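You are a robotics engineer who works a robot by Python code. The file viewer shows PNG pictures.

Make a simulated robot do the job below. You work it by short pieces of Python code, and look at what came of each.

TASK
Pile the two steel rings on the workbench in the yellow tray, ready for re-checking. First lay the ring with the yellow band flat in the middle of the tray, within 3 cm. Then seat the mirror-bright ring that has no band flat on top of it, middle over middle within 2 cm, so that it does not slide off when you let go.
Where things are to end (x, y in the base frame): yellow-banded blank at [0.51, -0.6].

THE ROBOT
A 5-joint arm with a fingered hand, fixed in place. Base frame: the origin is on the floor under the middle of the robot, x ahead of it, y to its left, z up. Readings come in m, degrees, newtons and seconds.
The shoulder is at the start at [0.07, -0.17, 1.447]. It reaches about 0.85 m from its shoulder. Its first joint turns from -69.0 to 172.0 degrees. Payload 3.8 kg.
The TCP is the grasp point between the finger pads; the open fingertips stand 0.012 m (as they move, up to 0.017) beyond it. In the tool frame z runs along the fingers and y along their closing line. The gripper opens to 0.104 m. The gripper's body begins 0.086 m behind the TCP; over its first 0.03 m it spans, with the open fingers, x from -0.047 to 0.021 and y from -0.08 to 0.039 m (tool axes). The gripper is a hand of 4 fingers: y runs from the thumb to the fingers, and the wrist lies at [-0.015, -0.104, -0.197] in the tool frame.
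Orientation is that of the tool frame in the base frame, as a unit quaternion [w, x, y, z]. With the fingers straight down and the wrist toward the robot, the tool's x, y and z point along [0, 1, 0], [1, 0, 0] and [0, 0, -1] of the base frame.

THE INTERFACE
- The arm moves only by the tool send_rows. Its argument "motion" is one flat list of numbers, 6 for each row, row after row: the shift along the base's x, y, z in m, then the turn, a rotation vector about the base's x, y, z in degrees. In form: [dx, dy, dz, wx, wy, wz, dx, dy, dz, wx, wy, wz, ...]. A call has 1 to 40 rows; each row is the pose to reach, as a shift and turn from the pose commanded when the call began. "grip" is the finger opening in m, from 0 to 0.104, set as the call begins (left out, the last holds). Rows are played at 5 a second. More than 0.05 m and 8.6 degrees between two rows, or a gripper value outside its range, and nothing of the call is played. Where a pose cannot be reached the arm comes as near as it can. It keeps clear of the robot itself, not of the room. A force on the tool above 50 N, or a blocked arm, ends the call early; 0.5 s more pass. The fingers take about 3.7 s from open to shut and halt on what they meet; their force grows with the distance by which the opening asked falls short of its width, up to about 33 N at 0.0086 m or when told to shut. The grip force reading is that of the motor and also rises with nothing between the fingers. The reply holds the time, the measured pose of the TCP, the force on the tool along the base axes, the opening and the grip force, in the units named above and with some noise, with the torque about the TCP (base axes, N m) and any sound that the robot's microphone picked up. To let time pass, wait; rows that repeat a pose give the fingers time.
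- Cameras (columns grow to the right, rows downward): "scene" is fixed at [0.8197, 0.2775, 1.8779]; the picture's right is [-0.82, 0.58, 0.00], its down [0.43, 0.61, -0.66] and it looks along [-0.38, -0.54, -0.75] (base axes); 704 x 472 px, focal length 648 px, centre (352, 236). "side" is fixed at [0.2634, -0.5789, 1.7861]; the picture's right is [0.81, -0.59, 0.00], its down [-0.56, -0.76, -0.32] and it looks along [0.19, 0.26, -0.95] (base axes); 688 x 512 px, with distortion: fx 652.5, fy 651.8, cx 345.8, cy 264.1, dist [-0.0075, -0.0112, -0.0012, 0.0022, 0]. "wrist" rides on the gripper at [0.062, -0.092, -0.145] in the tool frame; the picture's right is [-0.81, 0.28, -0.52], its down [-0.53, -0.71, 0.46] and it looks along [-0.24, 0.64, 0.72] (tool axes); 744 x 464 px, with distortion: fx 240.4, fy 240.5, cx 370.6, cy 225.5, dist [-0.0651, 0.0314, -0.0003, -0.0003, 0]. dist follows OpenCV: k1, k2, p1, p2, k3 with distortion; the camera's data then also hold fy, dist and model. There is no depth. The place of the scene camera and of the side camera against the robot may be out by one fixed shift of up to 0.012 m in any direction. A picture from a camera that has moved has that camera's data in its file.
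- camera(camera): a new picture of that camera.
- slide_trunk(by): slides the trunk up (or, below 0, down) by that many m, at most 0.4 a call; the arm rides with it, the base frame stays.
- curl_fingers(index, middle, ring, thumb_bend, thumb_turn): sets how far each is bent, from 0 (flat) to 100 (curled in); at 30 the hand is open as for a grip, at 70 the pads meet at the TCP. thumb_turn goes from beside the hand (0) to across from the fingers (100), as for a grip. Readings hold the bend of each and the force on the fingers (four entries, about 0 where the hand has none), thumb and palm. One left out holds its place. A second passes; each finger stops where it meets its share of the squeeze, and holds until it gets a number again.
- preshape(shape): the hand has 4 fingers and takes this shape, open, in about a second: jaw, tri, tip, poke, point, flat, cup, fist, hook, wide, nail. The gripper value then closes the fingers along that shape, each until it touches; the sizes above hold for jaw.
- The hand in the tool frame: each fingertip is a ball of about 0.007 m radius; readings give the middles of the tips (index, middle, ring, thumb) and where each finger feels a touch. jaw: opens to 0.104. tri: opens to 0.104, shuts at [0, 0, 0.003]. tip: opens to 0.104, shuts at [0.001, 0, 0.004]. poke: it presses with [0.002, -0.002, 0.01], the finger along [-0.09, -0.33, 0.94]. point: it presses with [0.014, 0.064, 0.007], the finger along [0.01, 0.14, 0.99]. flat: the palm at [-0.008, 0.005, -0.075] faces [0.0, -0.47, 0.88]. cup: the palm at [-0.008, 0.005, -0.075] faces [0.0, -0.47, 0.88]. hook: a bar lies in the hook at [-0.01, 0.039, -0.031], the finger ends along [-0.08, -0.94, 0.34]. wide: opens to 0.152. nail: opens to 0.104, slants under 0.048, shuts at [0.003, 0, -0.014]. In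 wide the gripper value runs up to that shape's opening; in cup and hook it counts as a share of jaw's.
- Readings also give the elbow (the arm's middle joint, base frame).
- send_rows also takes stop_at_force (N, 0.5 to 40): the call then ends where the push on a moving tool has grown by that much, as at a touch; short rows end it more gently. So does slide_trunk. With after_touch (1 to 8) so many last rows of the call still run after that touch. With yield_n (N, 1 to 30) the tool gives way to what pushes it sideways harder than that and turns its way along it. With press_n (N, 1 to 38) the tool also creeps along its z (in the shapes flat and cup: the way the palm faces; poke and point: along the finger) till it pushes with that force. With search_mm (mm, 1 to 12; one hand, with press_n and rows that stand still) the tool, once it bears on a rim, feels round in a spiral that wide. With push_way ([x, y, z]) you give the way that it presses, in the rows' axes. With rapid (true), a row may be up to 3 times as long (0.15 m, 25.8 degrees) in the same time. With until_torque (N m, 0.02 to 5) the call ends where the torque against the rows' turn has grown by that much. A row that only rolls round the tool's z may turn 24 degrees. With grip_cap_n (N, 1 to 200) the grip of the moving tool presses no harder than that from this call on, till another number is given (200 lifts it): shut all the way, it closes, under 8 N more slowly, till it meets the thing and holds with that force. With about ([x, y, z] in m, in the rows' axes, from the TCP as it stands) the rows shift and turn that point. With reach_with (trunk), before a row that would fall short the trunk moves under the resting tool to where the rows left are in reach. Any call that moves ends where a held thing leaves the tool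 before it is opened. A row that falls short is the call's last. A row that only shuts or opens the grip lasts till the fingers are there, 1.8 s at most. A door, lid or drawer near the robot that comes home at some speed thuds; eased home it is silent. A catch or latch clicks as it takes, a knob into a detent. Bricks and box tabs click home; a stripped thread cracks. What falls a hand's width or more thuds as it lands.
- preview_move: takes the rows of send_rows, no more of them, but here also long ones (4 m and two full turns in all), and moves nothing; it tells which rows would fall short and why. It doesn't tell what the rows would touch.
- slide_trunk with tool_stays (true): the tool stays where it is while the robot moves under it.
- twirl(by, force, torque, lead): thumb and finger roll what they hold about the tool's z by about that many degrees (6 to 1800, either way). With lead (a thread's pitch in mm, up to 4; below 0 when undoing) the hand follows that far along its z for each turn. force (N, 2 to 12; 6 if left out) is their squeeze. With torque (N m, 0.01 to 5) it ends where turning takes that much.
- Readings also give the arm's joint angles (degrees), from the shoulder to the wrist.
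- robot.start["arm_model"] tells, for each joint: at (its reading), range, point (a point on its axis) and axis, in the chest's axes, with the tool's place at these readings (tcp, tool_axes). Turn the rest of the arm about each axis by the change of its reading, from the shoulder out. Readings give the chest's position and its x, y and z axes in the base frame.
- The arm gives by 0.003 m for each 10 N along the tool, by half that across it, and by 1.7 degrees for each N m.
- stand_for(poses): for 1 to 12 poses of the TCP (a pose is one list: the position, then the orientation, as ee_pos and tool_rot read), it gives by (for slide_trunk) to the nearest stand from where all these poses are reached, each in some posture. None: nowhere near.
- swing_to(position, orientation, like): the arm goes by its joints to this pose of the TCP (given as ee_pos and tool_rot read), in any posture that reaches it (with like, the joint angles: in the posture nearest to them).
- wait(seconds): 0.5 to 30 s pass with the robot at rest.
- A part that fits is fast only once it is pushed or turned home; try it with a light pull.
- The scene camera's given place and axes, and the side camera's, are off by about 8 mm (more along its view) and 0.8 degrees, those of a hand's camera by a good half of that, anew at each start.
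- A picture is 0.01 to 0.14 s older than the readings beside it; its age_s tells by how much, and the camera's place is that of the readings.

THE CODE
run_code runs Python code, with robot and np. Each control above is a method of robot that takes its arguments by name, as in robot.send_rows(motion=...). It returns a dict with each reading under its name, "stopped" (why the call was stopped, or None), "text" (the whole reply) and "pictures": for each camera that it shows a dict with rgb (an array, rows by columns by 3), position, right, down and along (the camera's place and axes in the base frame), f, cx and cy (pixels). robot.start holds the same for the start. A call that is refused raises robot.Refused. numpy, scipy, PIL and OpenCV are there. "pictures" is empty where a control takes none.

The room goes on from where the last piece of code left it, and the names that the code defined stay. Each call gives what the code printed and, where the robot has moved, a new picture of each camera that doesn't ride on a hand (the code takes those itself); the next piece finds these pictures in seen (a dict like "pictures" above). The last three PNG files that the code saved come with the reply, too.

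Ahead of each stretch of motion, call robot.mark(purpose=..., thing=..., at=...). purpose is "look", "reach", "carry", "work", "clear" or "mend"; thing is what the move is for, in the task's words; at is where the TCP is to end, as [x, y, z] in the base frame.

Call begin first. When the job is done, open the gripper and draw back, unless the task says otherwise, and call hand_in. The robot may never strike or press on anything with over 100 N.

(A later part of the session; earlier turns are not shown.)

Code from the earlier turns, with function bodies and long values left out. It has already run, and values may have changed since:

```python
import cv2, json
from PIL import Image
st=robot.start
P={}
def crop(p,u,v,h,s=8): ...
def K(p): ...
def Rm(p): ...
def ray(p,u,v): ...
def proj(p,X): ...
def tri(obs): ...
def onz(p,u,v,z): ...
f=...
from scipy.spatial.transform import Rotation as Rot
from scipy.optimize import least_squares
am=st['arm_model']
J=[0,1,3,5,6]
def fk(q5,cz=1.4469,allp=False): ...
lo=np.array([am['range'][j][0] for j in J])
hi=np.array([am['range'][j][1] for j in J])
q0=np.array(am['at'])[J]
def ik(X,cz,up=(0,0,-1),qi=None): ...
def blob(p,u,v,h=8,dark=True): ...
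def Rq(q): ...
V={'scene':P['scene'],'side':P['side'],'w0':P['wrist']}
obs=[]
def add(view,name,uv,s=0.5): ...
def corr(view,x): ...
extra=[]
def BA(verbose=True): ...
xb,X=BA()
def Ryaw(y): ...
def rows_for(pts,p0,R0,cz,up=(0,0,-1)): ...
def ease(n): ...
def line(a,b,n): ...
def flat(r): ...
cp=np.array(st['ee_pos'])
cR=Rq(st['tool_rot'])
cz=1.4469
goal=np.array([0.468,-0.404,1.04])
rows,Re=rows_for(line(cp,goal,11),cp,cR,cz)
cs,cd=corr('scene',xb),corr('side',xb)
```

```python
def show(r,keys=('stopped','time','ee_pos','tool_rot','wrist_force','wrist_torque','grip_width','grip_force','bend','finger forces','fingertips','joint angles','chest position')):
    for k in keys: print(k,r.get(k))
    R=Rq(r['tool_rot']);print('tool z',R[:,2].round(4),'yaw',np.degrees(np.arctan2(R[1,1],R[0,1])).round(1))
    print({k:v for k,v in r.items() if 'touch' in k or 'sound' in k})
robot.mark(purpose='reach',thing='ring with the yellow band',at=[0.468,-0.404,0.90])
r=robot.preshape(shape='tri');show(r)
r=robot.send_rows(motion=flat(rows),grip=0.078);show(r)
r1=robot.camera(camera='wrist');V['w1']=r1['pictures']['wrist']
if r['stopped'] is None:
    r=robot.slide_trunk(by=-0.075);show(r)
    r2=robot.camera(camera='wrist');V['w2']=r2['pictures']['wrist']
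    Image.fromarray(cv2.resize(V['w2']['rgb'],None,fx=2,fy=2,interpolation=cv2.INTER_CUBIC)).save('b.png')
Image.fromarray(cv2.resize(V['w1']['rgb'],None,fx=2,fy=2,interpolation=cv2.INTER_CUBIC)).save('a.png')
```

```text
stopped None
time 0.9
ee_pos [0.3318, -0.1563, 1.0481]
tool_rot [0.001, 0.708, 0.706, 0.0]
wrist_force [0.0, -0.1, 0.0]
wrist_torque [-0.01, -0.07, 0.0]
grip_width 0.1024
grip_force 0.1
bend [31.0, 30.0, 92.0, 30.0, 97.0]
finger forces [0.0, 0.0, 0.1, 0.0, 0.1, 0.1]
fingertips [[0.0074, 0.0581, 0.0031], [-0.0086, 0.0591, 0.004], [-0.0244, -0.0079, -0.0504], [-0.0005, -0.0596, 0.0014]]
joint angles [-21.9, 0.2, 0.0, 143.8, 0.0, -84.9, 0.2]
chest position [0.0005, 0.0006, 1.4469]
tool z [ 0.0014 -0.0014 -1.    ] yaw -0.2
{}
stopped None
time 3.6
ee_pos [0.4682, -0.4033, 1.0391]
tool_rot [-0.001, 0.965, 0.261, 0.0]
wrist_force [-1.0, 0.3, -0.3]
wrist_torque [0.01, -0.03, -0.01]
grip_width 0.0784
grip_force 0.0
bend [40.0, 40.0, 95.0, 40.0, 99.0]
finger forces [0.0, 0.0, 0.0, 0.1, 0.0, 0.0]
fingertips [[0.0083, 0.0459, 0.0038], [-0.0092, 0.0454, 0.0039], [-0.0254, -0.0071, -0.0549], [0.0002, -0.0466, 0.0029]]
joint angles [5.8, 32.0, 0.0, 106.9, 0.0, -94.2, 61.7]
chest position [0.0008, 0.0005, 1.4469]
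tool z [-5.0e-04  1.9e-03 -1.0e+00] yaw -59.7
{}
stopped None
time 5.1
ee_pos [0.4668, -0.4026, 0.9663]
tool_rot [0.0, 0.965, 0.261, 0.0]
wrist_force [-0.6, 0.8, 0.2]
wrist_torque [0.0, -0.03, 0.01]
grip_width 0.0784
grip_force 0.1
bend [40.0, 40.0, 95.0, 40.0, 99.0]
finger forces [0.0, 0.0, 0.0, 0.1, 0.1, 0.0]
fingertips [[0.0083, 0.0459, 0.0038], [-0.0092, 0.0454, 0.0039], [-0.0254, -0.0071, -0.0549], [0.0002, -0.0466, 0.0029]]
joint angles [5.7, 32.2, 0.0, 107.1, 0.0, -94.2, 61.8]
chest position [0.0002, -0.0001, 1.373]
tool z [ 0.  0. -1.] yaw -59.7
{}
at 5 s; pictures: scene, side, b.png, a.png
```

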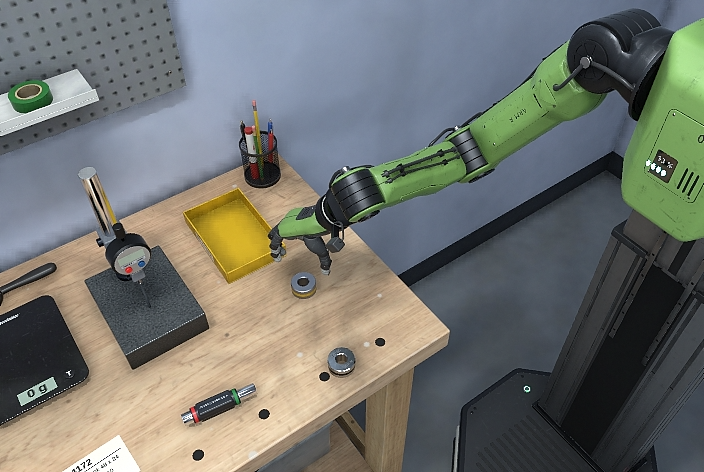

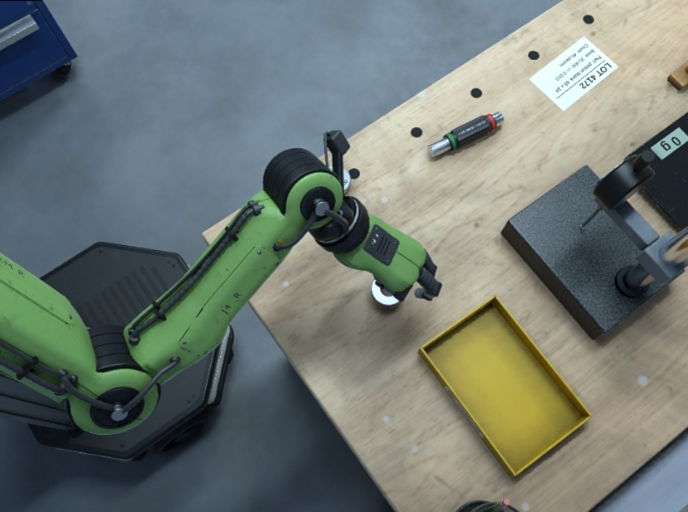

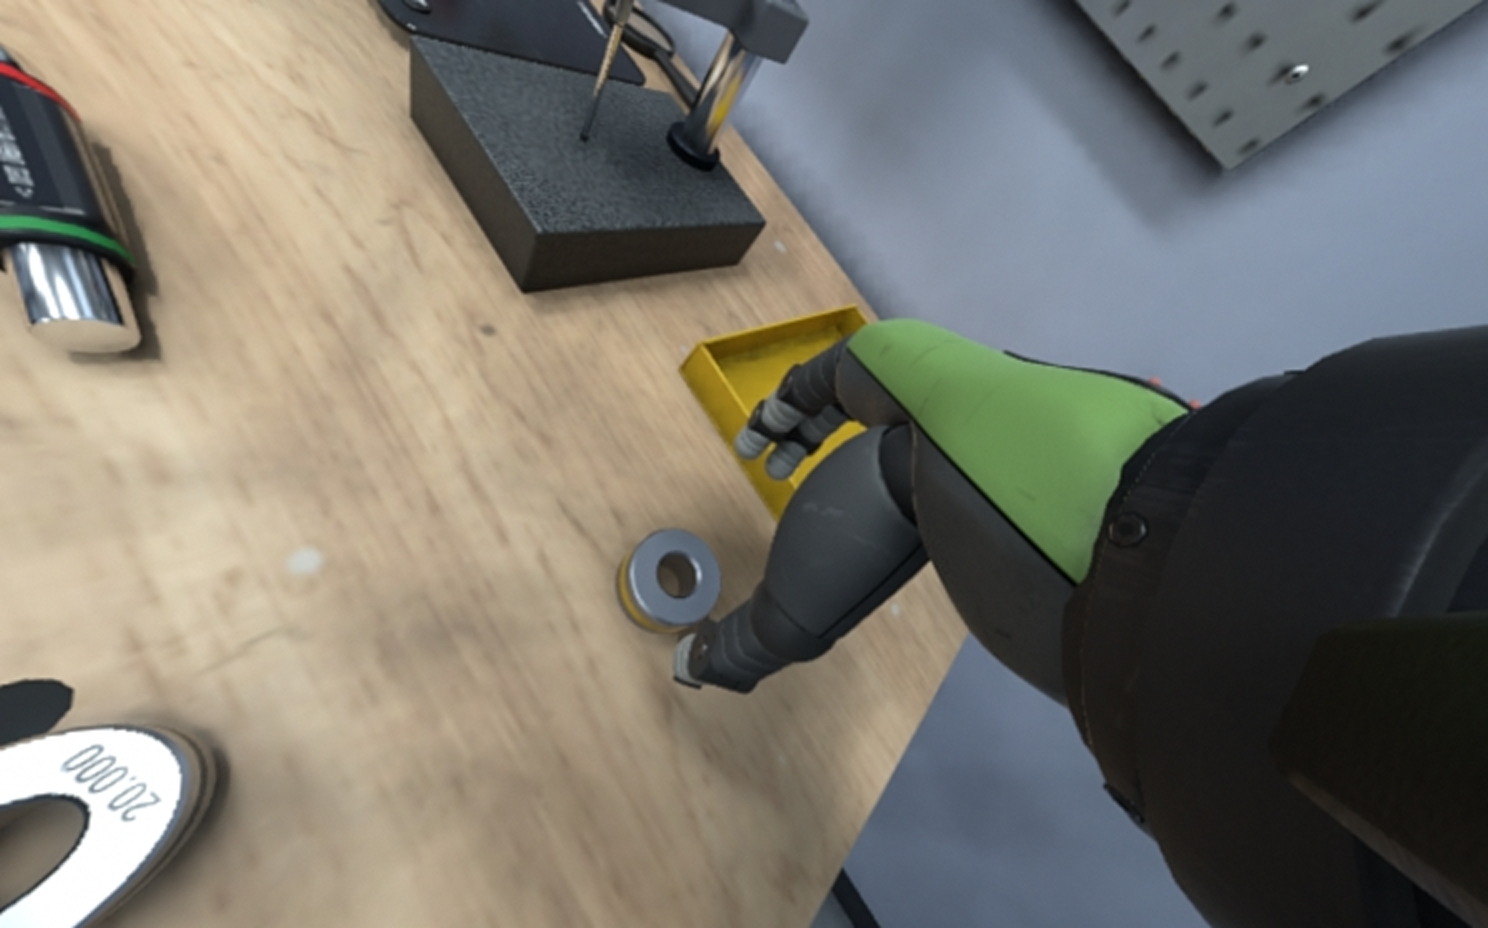

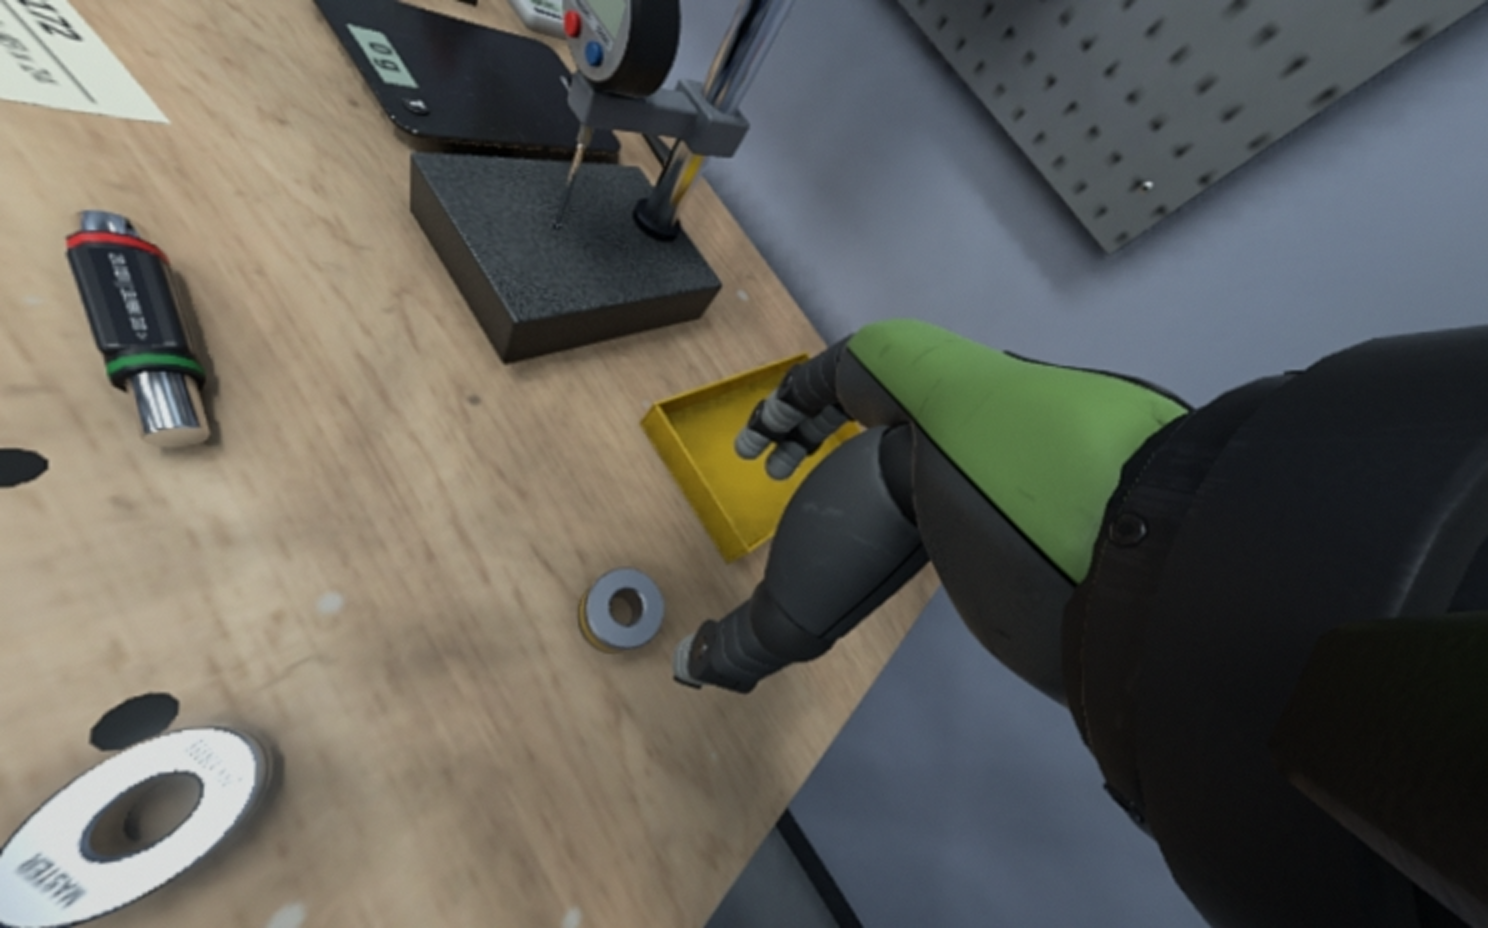

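```python
def avgcam(n=6):
    rs=[robot.camera(camera='wrist') for _ in range(n)]
    p=dict(rs[0]['pictures']['wrist'])
    for k in ('position','right','down','along'): p[k]=np.mean([r['pictures']['wrist'][k] for r in rs],0)
    p['rgb']=np.mean([r['pictures']['wrist']['rgb'] for r in rs],0).astype(np.uint8)
    print(np.std([r['pictures']['wrist']['position'] for r in rs],0), rs[-1].get('time'),rs[-1].get('ee_pos'))
    return p,rs
V['w2'],rs=avgcam()
print(rs[0]['text'])
def zoom(p,u0,v0,u1,v1,s): return cv2.resize(np.ascontiguousarray(p['rgb'][v0:v1,u0:u1]),None,fx=s,fy=s,interpolation=cv2.INTER_CUBIC)
Image.fromarray(zoom(V['w2'],290,200,420,360,7)).save('a.png')
Image.fromarray(zoom(V['w1'],270,190,420,340,7)).save('b.png')
h=lambda u,v:(u/2-.5,v/2-.5)
add('w1','s3',blob(V['w1'],164.5,301.5,h=11,dark=False));add('w2','s3',blob(V['w2'],152,280,h=13,dark=False))
add('w1','s7',blob(V['w1'],237,200,h=6));add('w2','s7',blob(V['w2'],243.5,164.5,h=7));add('scene','s7',blob(V['scene'],226.6,334.5,h=4));add('side','s7',blob(V['side'],476.3,224.7,h=5))
add('w1','s8',blob(V['w1'],371,147.5,h=5,dark=False));add('w2','s8',blob(V['w2'],389.3,122.5,h=5,dark=False));add('side','s8',blob(V['side'],642.5,380.5,h=8,dark=False))
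add('w2','s4',blob(V['w2'],447.5,304.5,h=5,dark=False))
add('w1','h2',h(134.5,721),1.5)
add('w1','t2',h(656,403),1);add('w2','t2',h(700,342),1);add('w1','t3',h(807,353),1);add('w2','t3',h(857,305),1)
add('w1','Y',h(626,607),.5);add('w2','Y',h(676.5,575),.5)
add('w1','B',h(143,816),2)
xb,X=BA()
tips=np.array(r['fingertips'])@Rq(r['tool_rot']).T+r['ee_pos']
print((proj(corr('w2',xb),tips)+.5-[290,200])*7)
```

```text
[0.00000000e+00 0.00000000e+00 2.22044605e-16] None None
taken
cost 22.61084620441571 n 165 max 3.436994716905076 bench 0.8802 0.0039
[-0.5 -0.2  0.2 -1.2  0.6 -0.9  0.1 -0.3  0.8  0.2  0.   0.5 -0.6  0.1
 -1.1  0.6 -1.3  0.9  0.5 -0.2 -0.3]
B [ 0.5037 -0.2247  0.9036] [0.0017 0.0015 0.0039]
Y [ 0.4672 -0.4056  0.9025] [0.0013 0.0012 0.0039]
h1 [ 0.4195 -0.2252  0.8802] [0.0014 0.0013 0.0039]
h2 [ 0.54   -0.225   0.8802] [0.0018 0.0016 0.0039]
h3 [ 0.6605 -0.2252  0.8802] [0.0023 0.002  0.0039]
h4 [ 0.781  -0.2253  0.8802] [0.0028 0.0024 0.0039]
h5 [ 0.9014 -0.2254  0.8802] [0.0035 0.0029 0.0039]
h6 [ 1.0217 -0.2254  0.8802] [0.0042 0.0033 0.0039]
t1 [ 0.4483 -0.4997  0.9107] [0.0016 0.0016 0.004 ]
t2 [ 0.5774 -0.5027  0.9113] [0.0019 0.0018 0.0039]
t3 [ 0.574  -0.6999  0.9117] [0.0022 0.0024 0.0039]
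t4 [ 0.4456 -0.6991  0.9112] [0.0018 0.0021 0.004 ]
[[ 598.30191668  156.99936116]
 [ 705.68091381  233.70308155]
 [1113.30847754  487.32220918]
 [ 409.48626481  902.73960103]]
at 5 s; pictures: a.png, b.png
```

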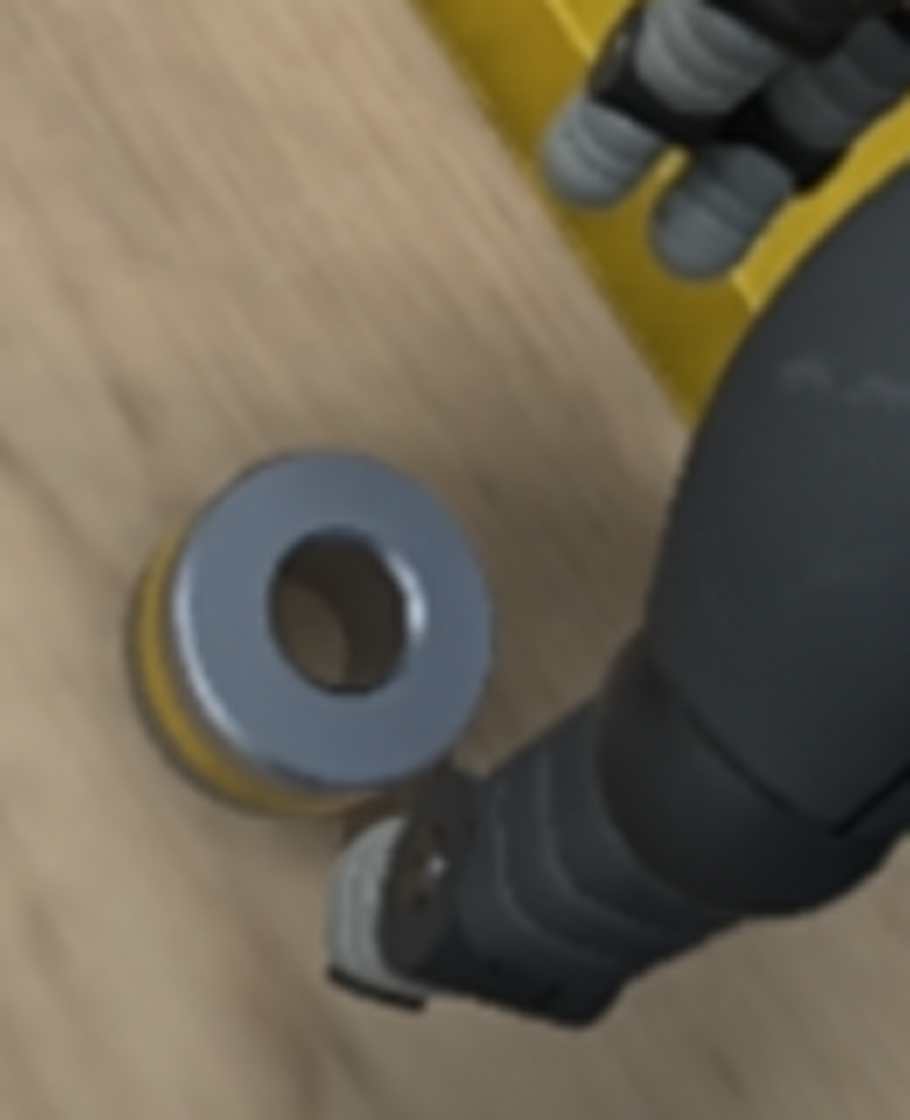

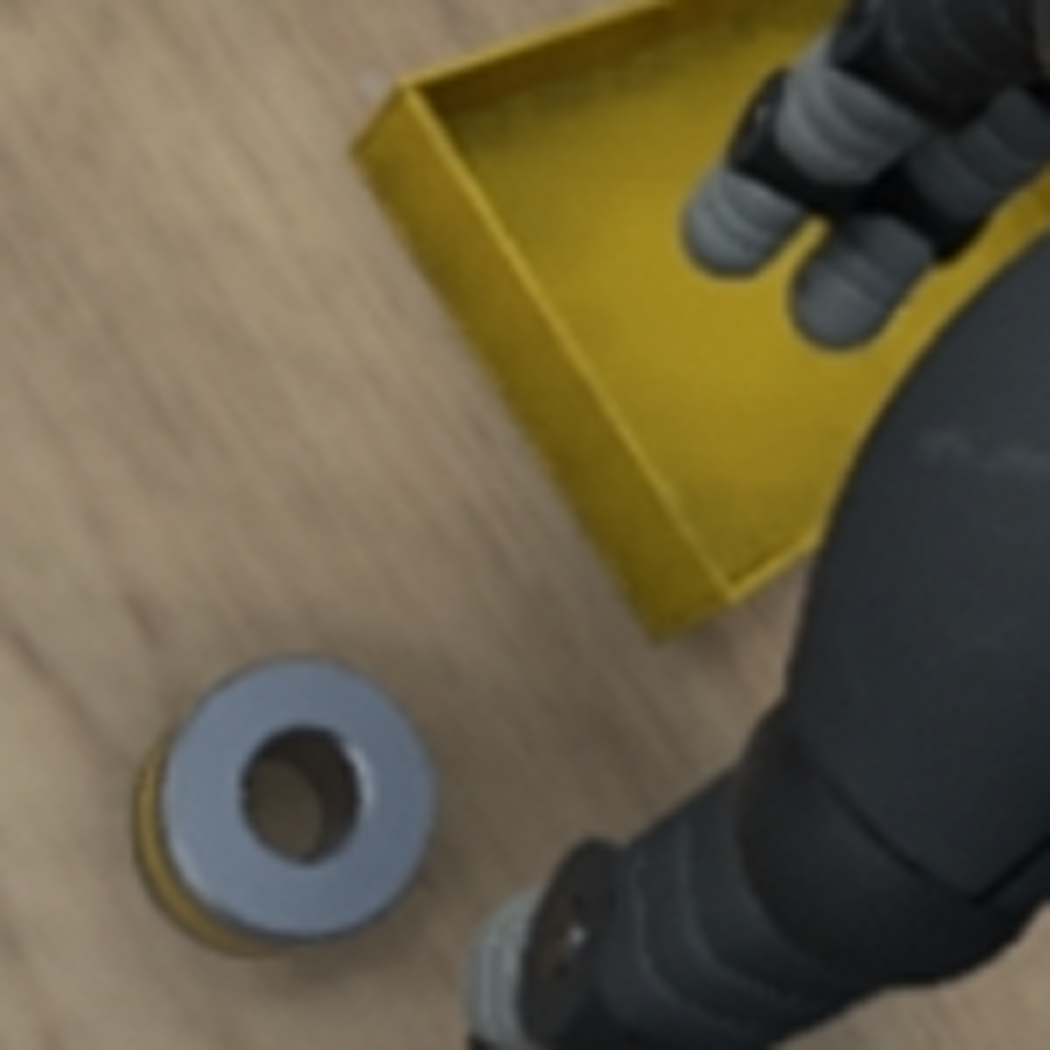

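```python
def overlay(p,pts,u0,v0,u1,v1,s,rad=0.007):
    im=zoom(p,u0,v0,u1,v1,s).copy()
    for x in np.atleast_2d(pts):
        uv=(proj(p,x)[0]+.5-[u0,v0])*s; rr=rad/((x-p['position'])@p['along'])*p['f']*s
        cv2.circle(im,(int(uv[0]),int(uv[1])),max(1,int(rr)),(255,0,0),1)
    return im
V['scene2']=robot.camera(camera='scene')['pictures']['scene'];V['side2']=robot.camera(camera='side')['pictures']['side']
tips0=np.array(st['fingertips'])@Rq(st['tool_rot']).T+st['ee_pos']
a=overlay(corr('scene2',xb),tips,260,220,340,300,8);b=overlay(corr('side2',xb),tips,370,240,450,320,8)
c=overlay(corr('scene',xb),tips0,405,245,485,325,8);d=overlay(corr('side',xb),tips0,125,100,253,228,5)
Image.fromarray(np.vstack([np.hstack([a,b]),np.hstack([c,d])])).save('a.png')
```

```text
at 5 s; pictures: a.png
```

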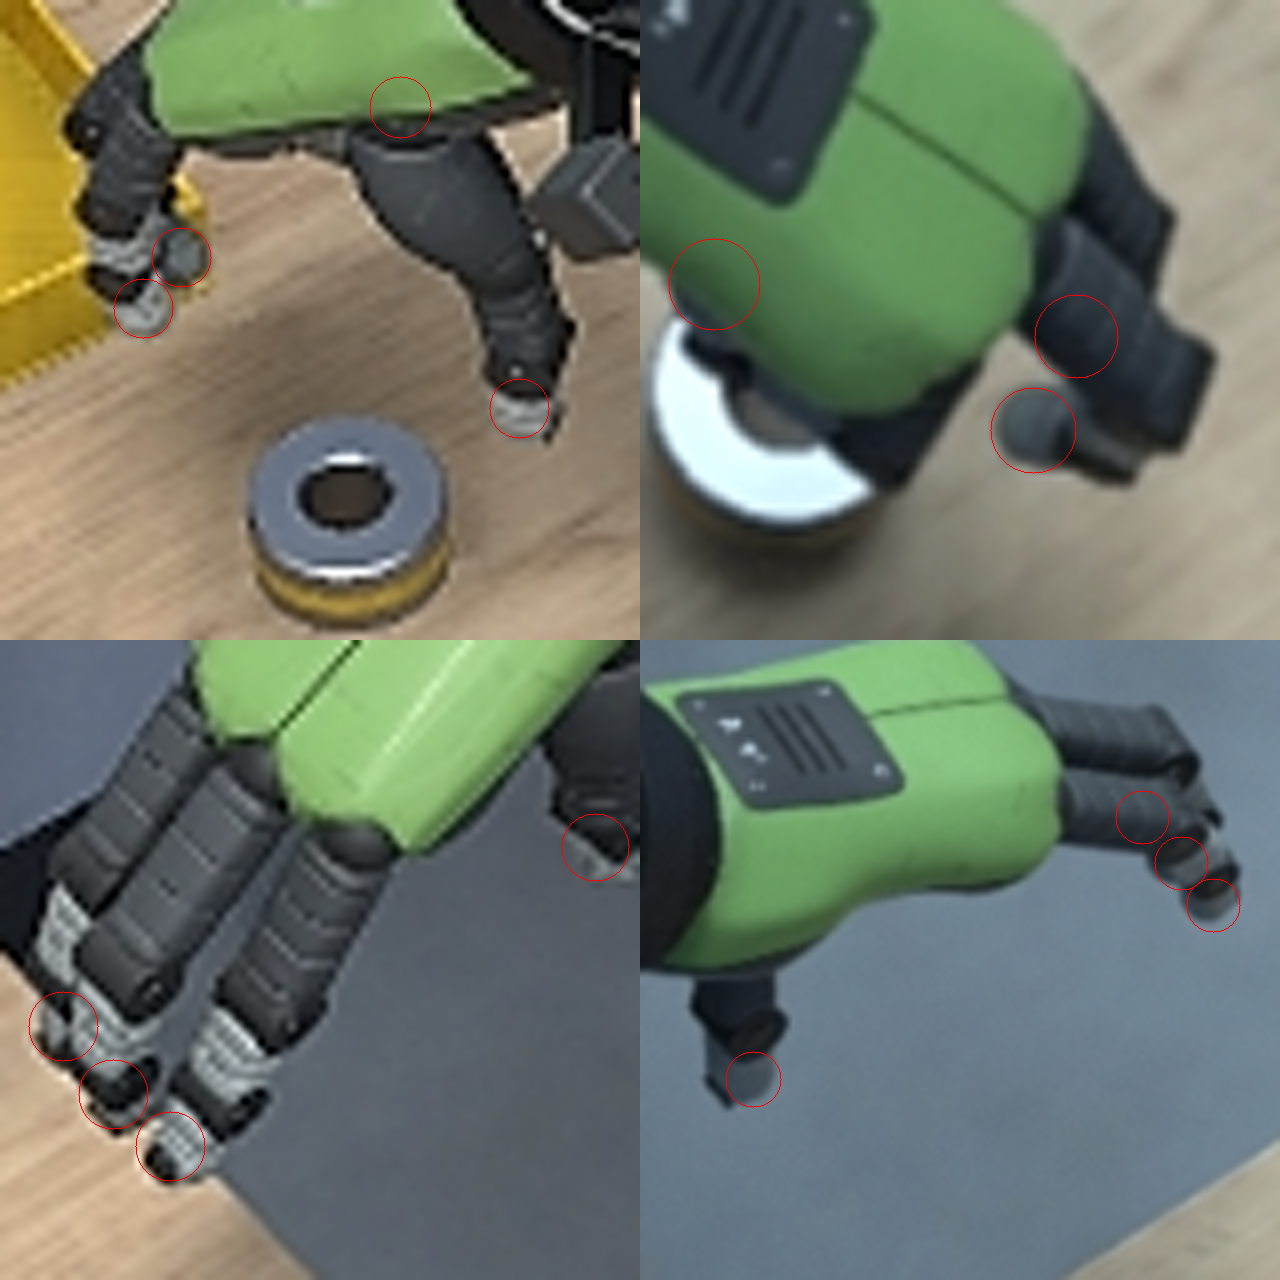

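```python
import re
def cmd_pos(r):
    t=robot.preview_move(motion=[0,0,0,0,0,0])['text']
    T=np.array(json.loads(t[t.index('[['):t.index(']]')+2]))
    return (T-np.array(r['fingertips'])@cR.T).mean(0)
cR=Re; cz=r['chest position'][2]
cp=cmd_pos(r);print('cmd',cp)
goal=np.array([0.4672,-0.4056,0.8958])
rows,Re=rows_for(line(cp,goal,7),cp,cR,cz)
t=robot.preview_move(motion=flat(rows))['text'];print(t)
assert 'every row is in reach' in t
r=robot.send_rows(motion=flat(rows));show(r);cp=goal;cR=Re
if r['stopped'] is None and np.linalg.norm(np.array(r['ee_pos'])-goal)<0.003 and abs(r['wrist_force'][2])<3:
    r=robot.send_rows(motion=[0]*6,grip=0.0,grip_cap_n=20);show(r);print(r['text'])
w=robot.camera(camera='wrist')['pictures']['wrist']
Image.fromarray(zoom(w,290,190,450,360,6)).save('a.png')
```

```text
cmd [ 0.4671632  -0.40359378  0.96492501]
rows 7 max step 0.014 1.82 end yaw -50.8 q [  0.9  30.1  98.  -76.4  56.4]
every row is in reach
fingertips at the last pose, as now bent (base frame): [[0.502, -0.436, 0.892], [0.489, -0.447, 0.892], [0.443, -0.416, 0.951], [0.437, -0.369, 0.893]]
stopped None
time 6.8
ee_pos [0.4669, -0.405, 0.8943]
tool_rot [-0.001, 0.942, 0.337, -0.002]
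wrist_force [-0.1, -0.2, -0.3]
wrist_torque [0.02, -0.02, 0.02]
grip_width 0.0784
grip_force 0.0
bend [40.0, 40.0, 95.0, 40.0, 99.0]
finger forces [0.0, 0.0, 0.0, 0.0, 0.1, 0.0]
fingertips [[0.0083, 0.0459, 0.0038], [-0.0092, 0.0454, 0.0039], [-0.0254, -0.0071, -0.0549], [0.0002, -0.0466, 0.0029]]
joint angles [1.1, 29.9, 0.0, 98.1, 0.0, -76.8, 56.1]
chest position [0.0004, -0.0004, 1.3731]
tool z [-4.4e-03  5.0e-04 -1.0e+00] yaw -50.6
{}
stopped None
time 9.1
ee_pos [0.4668, -0.4053, 0.8944]
tool_rot [0.0, 0.942, 0.337, -0.002]
wrist_force [0.3, -0.1, -0.7]
wrist_torque [0.03, 0.02, 0.03]
grip_width 0.0389
grip_force 14.4
bend [55.0, 54.0, 99.0, 55.0, 100.0]
finger forces [9.4, 10.1, 0.1, 0.0, 18.9, 0.0]
fingertips [[0.0095, 0.0266, 0.0053], [-0.0092, 0.0284, 0.0038], [-0.0254, -0.0071, -0.0607], [0.0002, -0.028, 0.0033]]
joint angles [1.0, 30.0, 0.0, 98.1, 0.0, -76.8, 56.1]
chest position [0.0004, -0.0005, 1.3731]
tool z [-0.0038 -0.0013 -1.    ] yaw -50.6
{'touch': [[0.0068, 0.0232, 0.0042], [-0.0082, 0.0226, 0.0036], None, [0.001, -0.0235, 0.0028]]}
time: 9.1
ee_pos: [0.4668, -0.4053, 0.8944]
tool_rot: [0.0, 0.942, 0.337, -0.002]
wrist_force: [0.3, -0.1, -0.7]
mean force: [0.14, -0.02, -0.22]
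wrist_torque: [0.03, 0.02, 0.03]
grip_width: 0.0389
grip_force: 14.4
shape: tri
bend: [55.0, 54.0, 99.0, 55.0, 100.0]
finger forces: [9.4, 10.1, 0.1, 0.0, 18.9, 0.0]
fingertips: [[0.0095, 0.0266, 0.0053], [-0.0092, 0.0284, 0.0038], [-0.0254, -0.0071, -0.0607], [0.0002, -0.028, 0.0033]]
touch: [[0.0068, 0.0232, 0.0042], [-0.0082, 0.0226, 0.0036], -, [0.001, -0.0235, 0.0028]]
joint angles: [1.0, 30.0, 0.0, 98.1, 0.0, -76.8, 56.1]
elbow: [0.1056, -0.3387, 1.0774]
joints allow a turn about the tool's z of: [0.0, 0.0]
trunk travel left (down, up): [-0.824, 0.116]
chest position: [0.0004, -0.0005, 1.3731]
chest axes: [[1.0, 0.0, -0.0001], [0.0, 1.0, 0.0003], [0.0001, -0.0003, 1.0]]
at 9 s; pictures: scene, side, a.png
```

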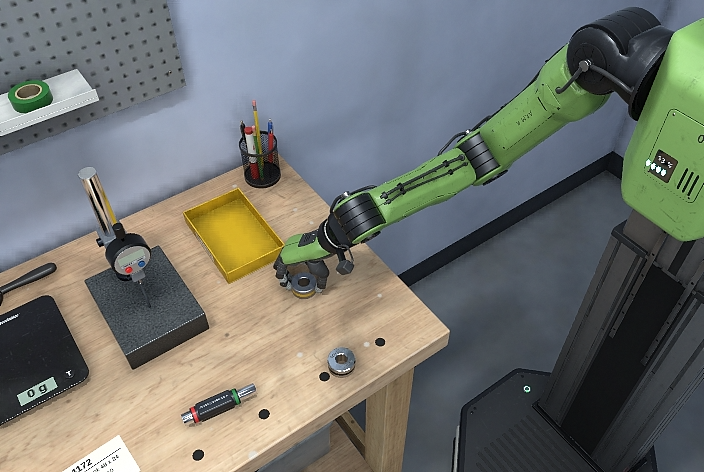

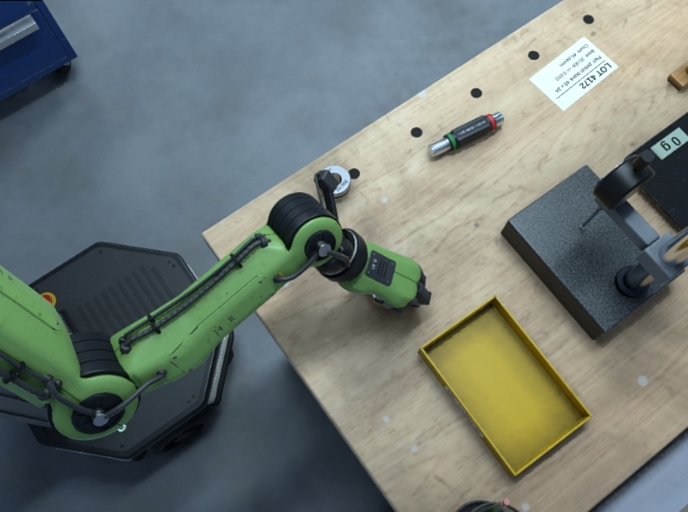

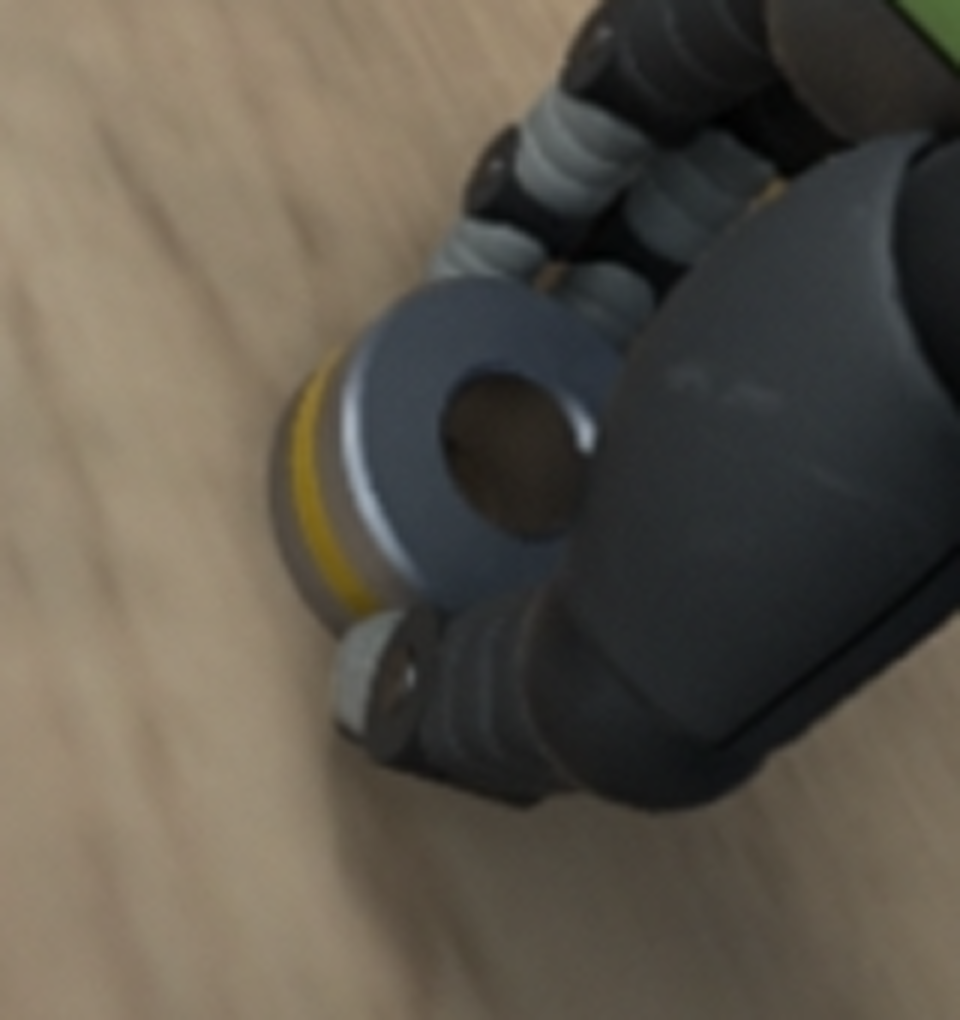

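```python
from math import comb
def bez(C,n):
    C=np.array(C,float);m=len(C)-1;t=np.linspace(0,1,400)
    B=sum(comb(m,i)*((t**i)*(1-t)**(m-i))[:,None]*C[i] for i in range(m+1))
    s=np.r_[0,np.cumsum(np.linalg.norm(np.diff(B,axis=0),axis=1))];s/=s[-1]
    return np.array([np.interp(ease(n),s,B[:,k]) for k in range(3)]).T
w_grip=w
goal=np.array([0.511,-0.600,0.912])
pts=bez([cp,[*cp[:2],0.975],[*cp[:2],0.975],[*goal[:2],0.975],[*goal[:2],0.975],goal],17)
print(pts.round(3))
rows,Re=rows_for(pts,cp,cR,cz)
t=robot.preview_move(motion=flat(rows))['text'];print(t)
assert 'every row is in reach' in t
robot.mark(purpose='carry',thing='ring with the yellow band',at=[0.511,-0.600,0.897])
r=robot.send_rows(motion=flat(rows));show(r);cp=goal;cR=Re
w=robot.camera(camera='wrist')['pictures']['wrist']
Image.fromarray(zoom(w,290,190,450,360,6)).save('a.png')
Image.fromarray(zoom(w,0,0,744,464,2)).save('b.png')
```

```text
[[ 0.467 -0.406  0.902]
 [ 0.467 -0.406  0.911]
 [ 0.467 -0.407  0.924]
 [ 0.468 -0.411  0.94 ]
 [ 0.471 -0.422  0.954]
 [ 0.475 -0.441  0.963]
 [ 0.48  -0.462  0.968]
 [ 0.485 -0.485  0.97 ]
 [ 0.49  -0.509  0.971]
 [ 0.496 -0.532  0.97 ]
 [ 0.501 -0.553  0.967]
 [ 0.505 -0.573  0.963]
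 [ 0.509 -0.589  0.954]
 [ 0.51  -0.598  0.94 ]
 [ 0.511 -0.6    0.928]
 [ 0.511 -0.6    0.918]
 [ 0.511 -0.6    0.912]]
rows 17 max step 0.0239 5.51 end yaw -79.3 q [ 28.1  38.   51.8 -67.9  64.4]
every row is in reach
fingertips at the last pose, as now bent (base frame): [[0.525, -0.625, 0.908], [0.507, -0.629, 0.908], [0.485, -0.598, 0.973], [0.506, -0.572, 0.909]]
stopped None
time 13.2
ee_pos [0.5105, -0.5998, 0.9115]
tool_rot [-0.001, 0.996, 0.094, -0.001]
wrist_force [-0.4, 0.0, -2.0]
wrist_torque [-0.01, -0.01, -0.02]
grip_width 0.0375
grip_force 20.3
bend [55.0, 54.0, 100.0, 55.0, 100.0]
finger forces [9.8, 10.0, 0.0, 0.0, 18.6, 0.0]
fingertips [[0.0095, 0.0266, 0.0053], [-0.0092, 0.0284, 0.0038], [-0.0247, -0.0041, -0.0654], [0.0002, -0.028, 0.0033]]
joint angles [28.3, 37.9, 0.0, 51.9, 0.0, -68.2, 64.2]
chest position [0.0014, -0.0014, 1.3734]
tool z [-0.0022  0.0018 -1.    ] yaw -79.2
{'touch': [[0.0079, 0.0226, 0.0041], [-0.0084, 0.0225, 0.0039], None, [-0.0007, -0.025, 0.0036]]}
at 13 s; pictures: scene, side, a.png, b.png
```

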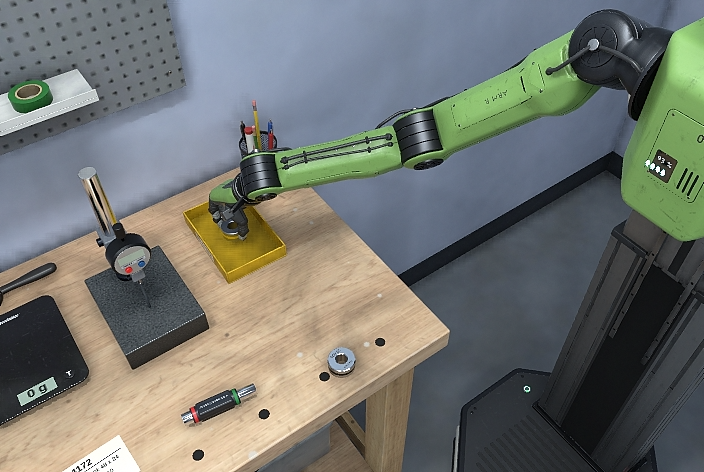

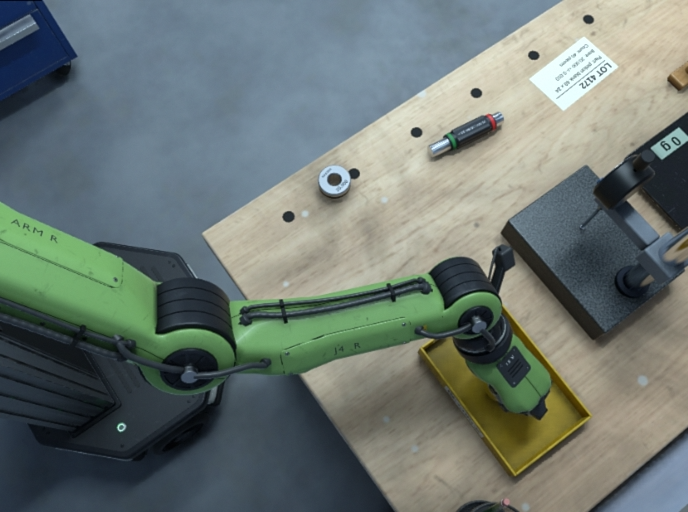

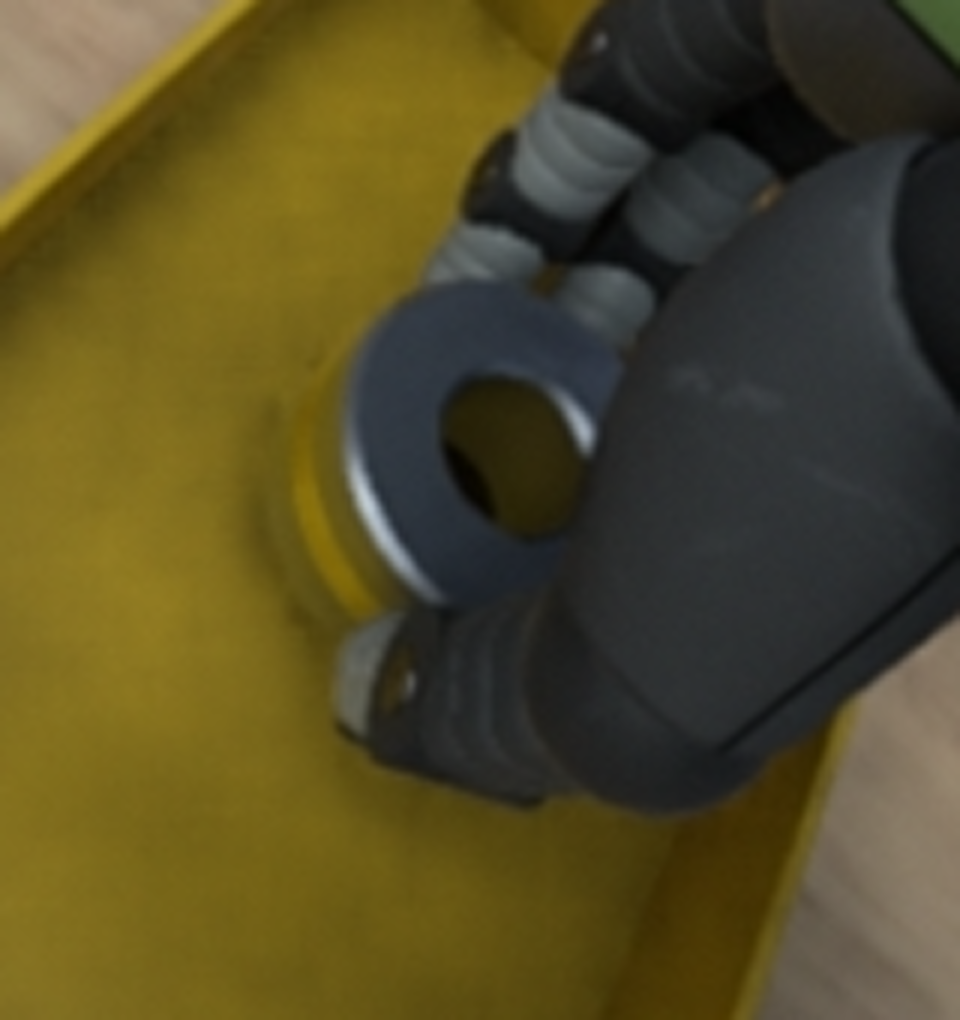

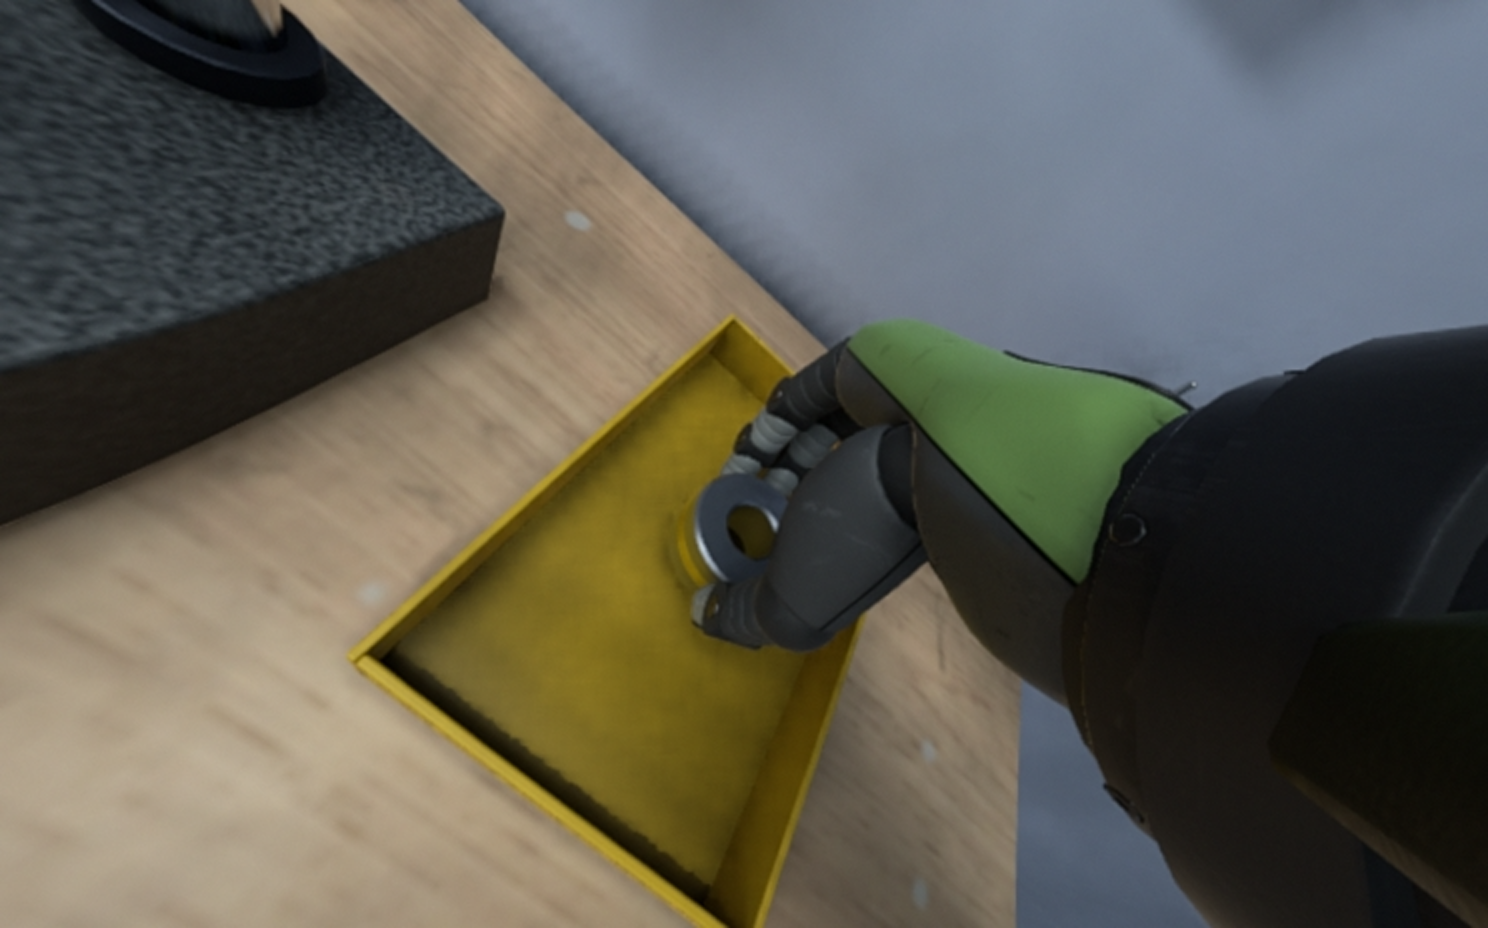

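```python
pts=[cp-[0,0,d/1000] for d in (3,7,10,12,13.5,15,16,17,18,19)]
rows,Re=rows_for(pts,cp,cR,cz)
r=robot.send_rows(motion=flat(rows),stop_at_force=3);show(r);print(r['text'][:300])
w=robot.camera(camera='wrist')['pictures']['wrist']
Image.fromarray(zoom(w,290,190,450,360,6)).save('a.png')
```

```text
rows 10 max step 0.004 0.57 end yaw -76.5 q [ 28.1  37.2  48.2 -62.8  62.5]
stopped stopped in row 7: the force on the tool changed by as much as was asked; the commanded pose now lies on the row's line, as far along as the tool got
time 15.1
ee_pos [0.5115, -0.6006, 0.8993]
tool_rot [0.0, 0.994, 0.112, 0.0]
wrist_force [0.3, 0.3, -1.7]
wrist_torque [-0.03, 0.0, 0.02]
grip_width 0.0376
grip_force 20.0
bend [55.0, 54.0, 100.0, 55.0, 100.0]
finger forces [9.8, 10.0, 0.0, 0.0, 19.1, 0.1]
fingertips [[0.0095, 0.0266, 0.0053], [-0.0094, 0.0271, 0.0038], [-0.0247, -0.0041, -0.0654], [0.0002, -0.028, 0.0033]]
joint angles [28.0, 37.5, 0.0, 49.7, 0.0, -64.5, 62.9]
chest position [0.0012, -0.0011, 1.3733]
tool z [ 0.  0. -1.] yaw -77.1
{'touch': [[0.0082, 0.023, 0.0045], [-0.0082, 0.023, 0.0037], None, [0.001, -0.0242, 0.0034]]}
time: 15.1
ee_pos: [0.5115, -0.6006, 0.8993]
tool_rot: [0.0, 0.994, 0.112, 0.0]
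wrist_force: [0.3, 0.3, -1.7]
wrist_torque: [-0.03, 0.0, 0.02]
grip_width: 0.0376
grip_force: 20.0
shape: tri
bend: [55.0, 54.0, 100.0, 55.0, 100.0]
finger forces: [9.8, 10.0, 0.0, 0.0, 19.1, 0.1]
fingertips: [[0.0095, 0
at 15 s; pictures: scene, side, a.png
```

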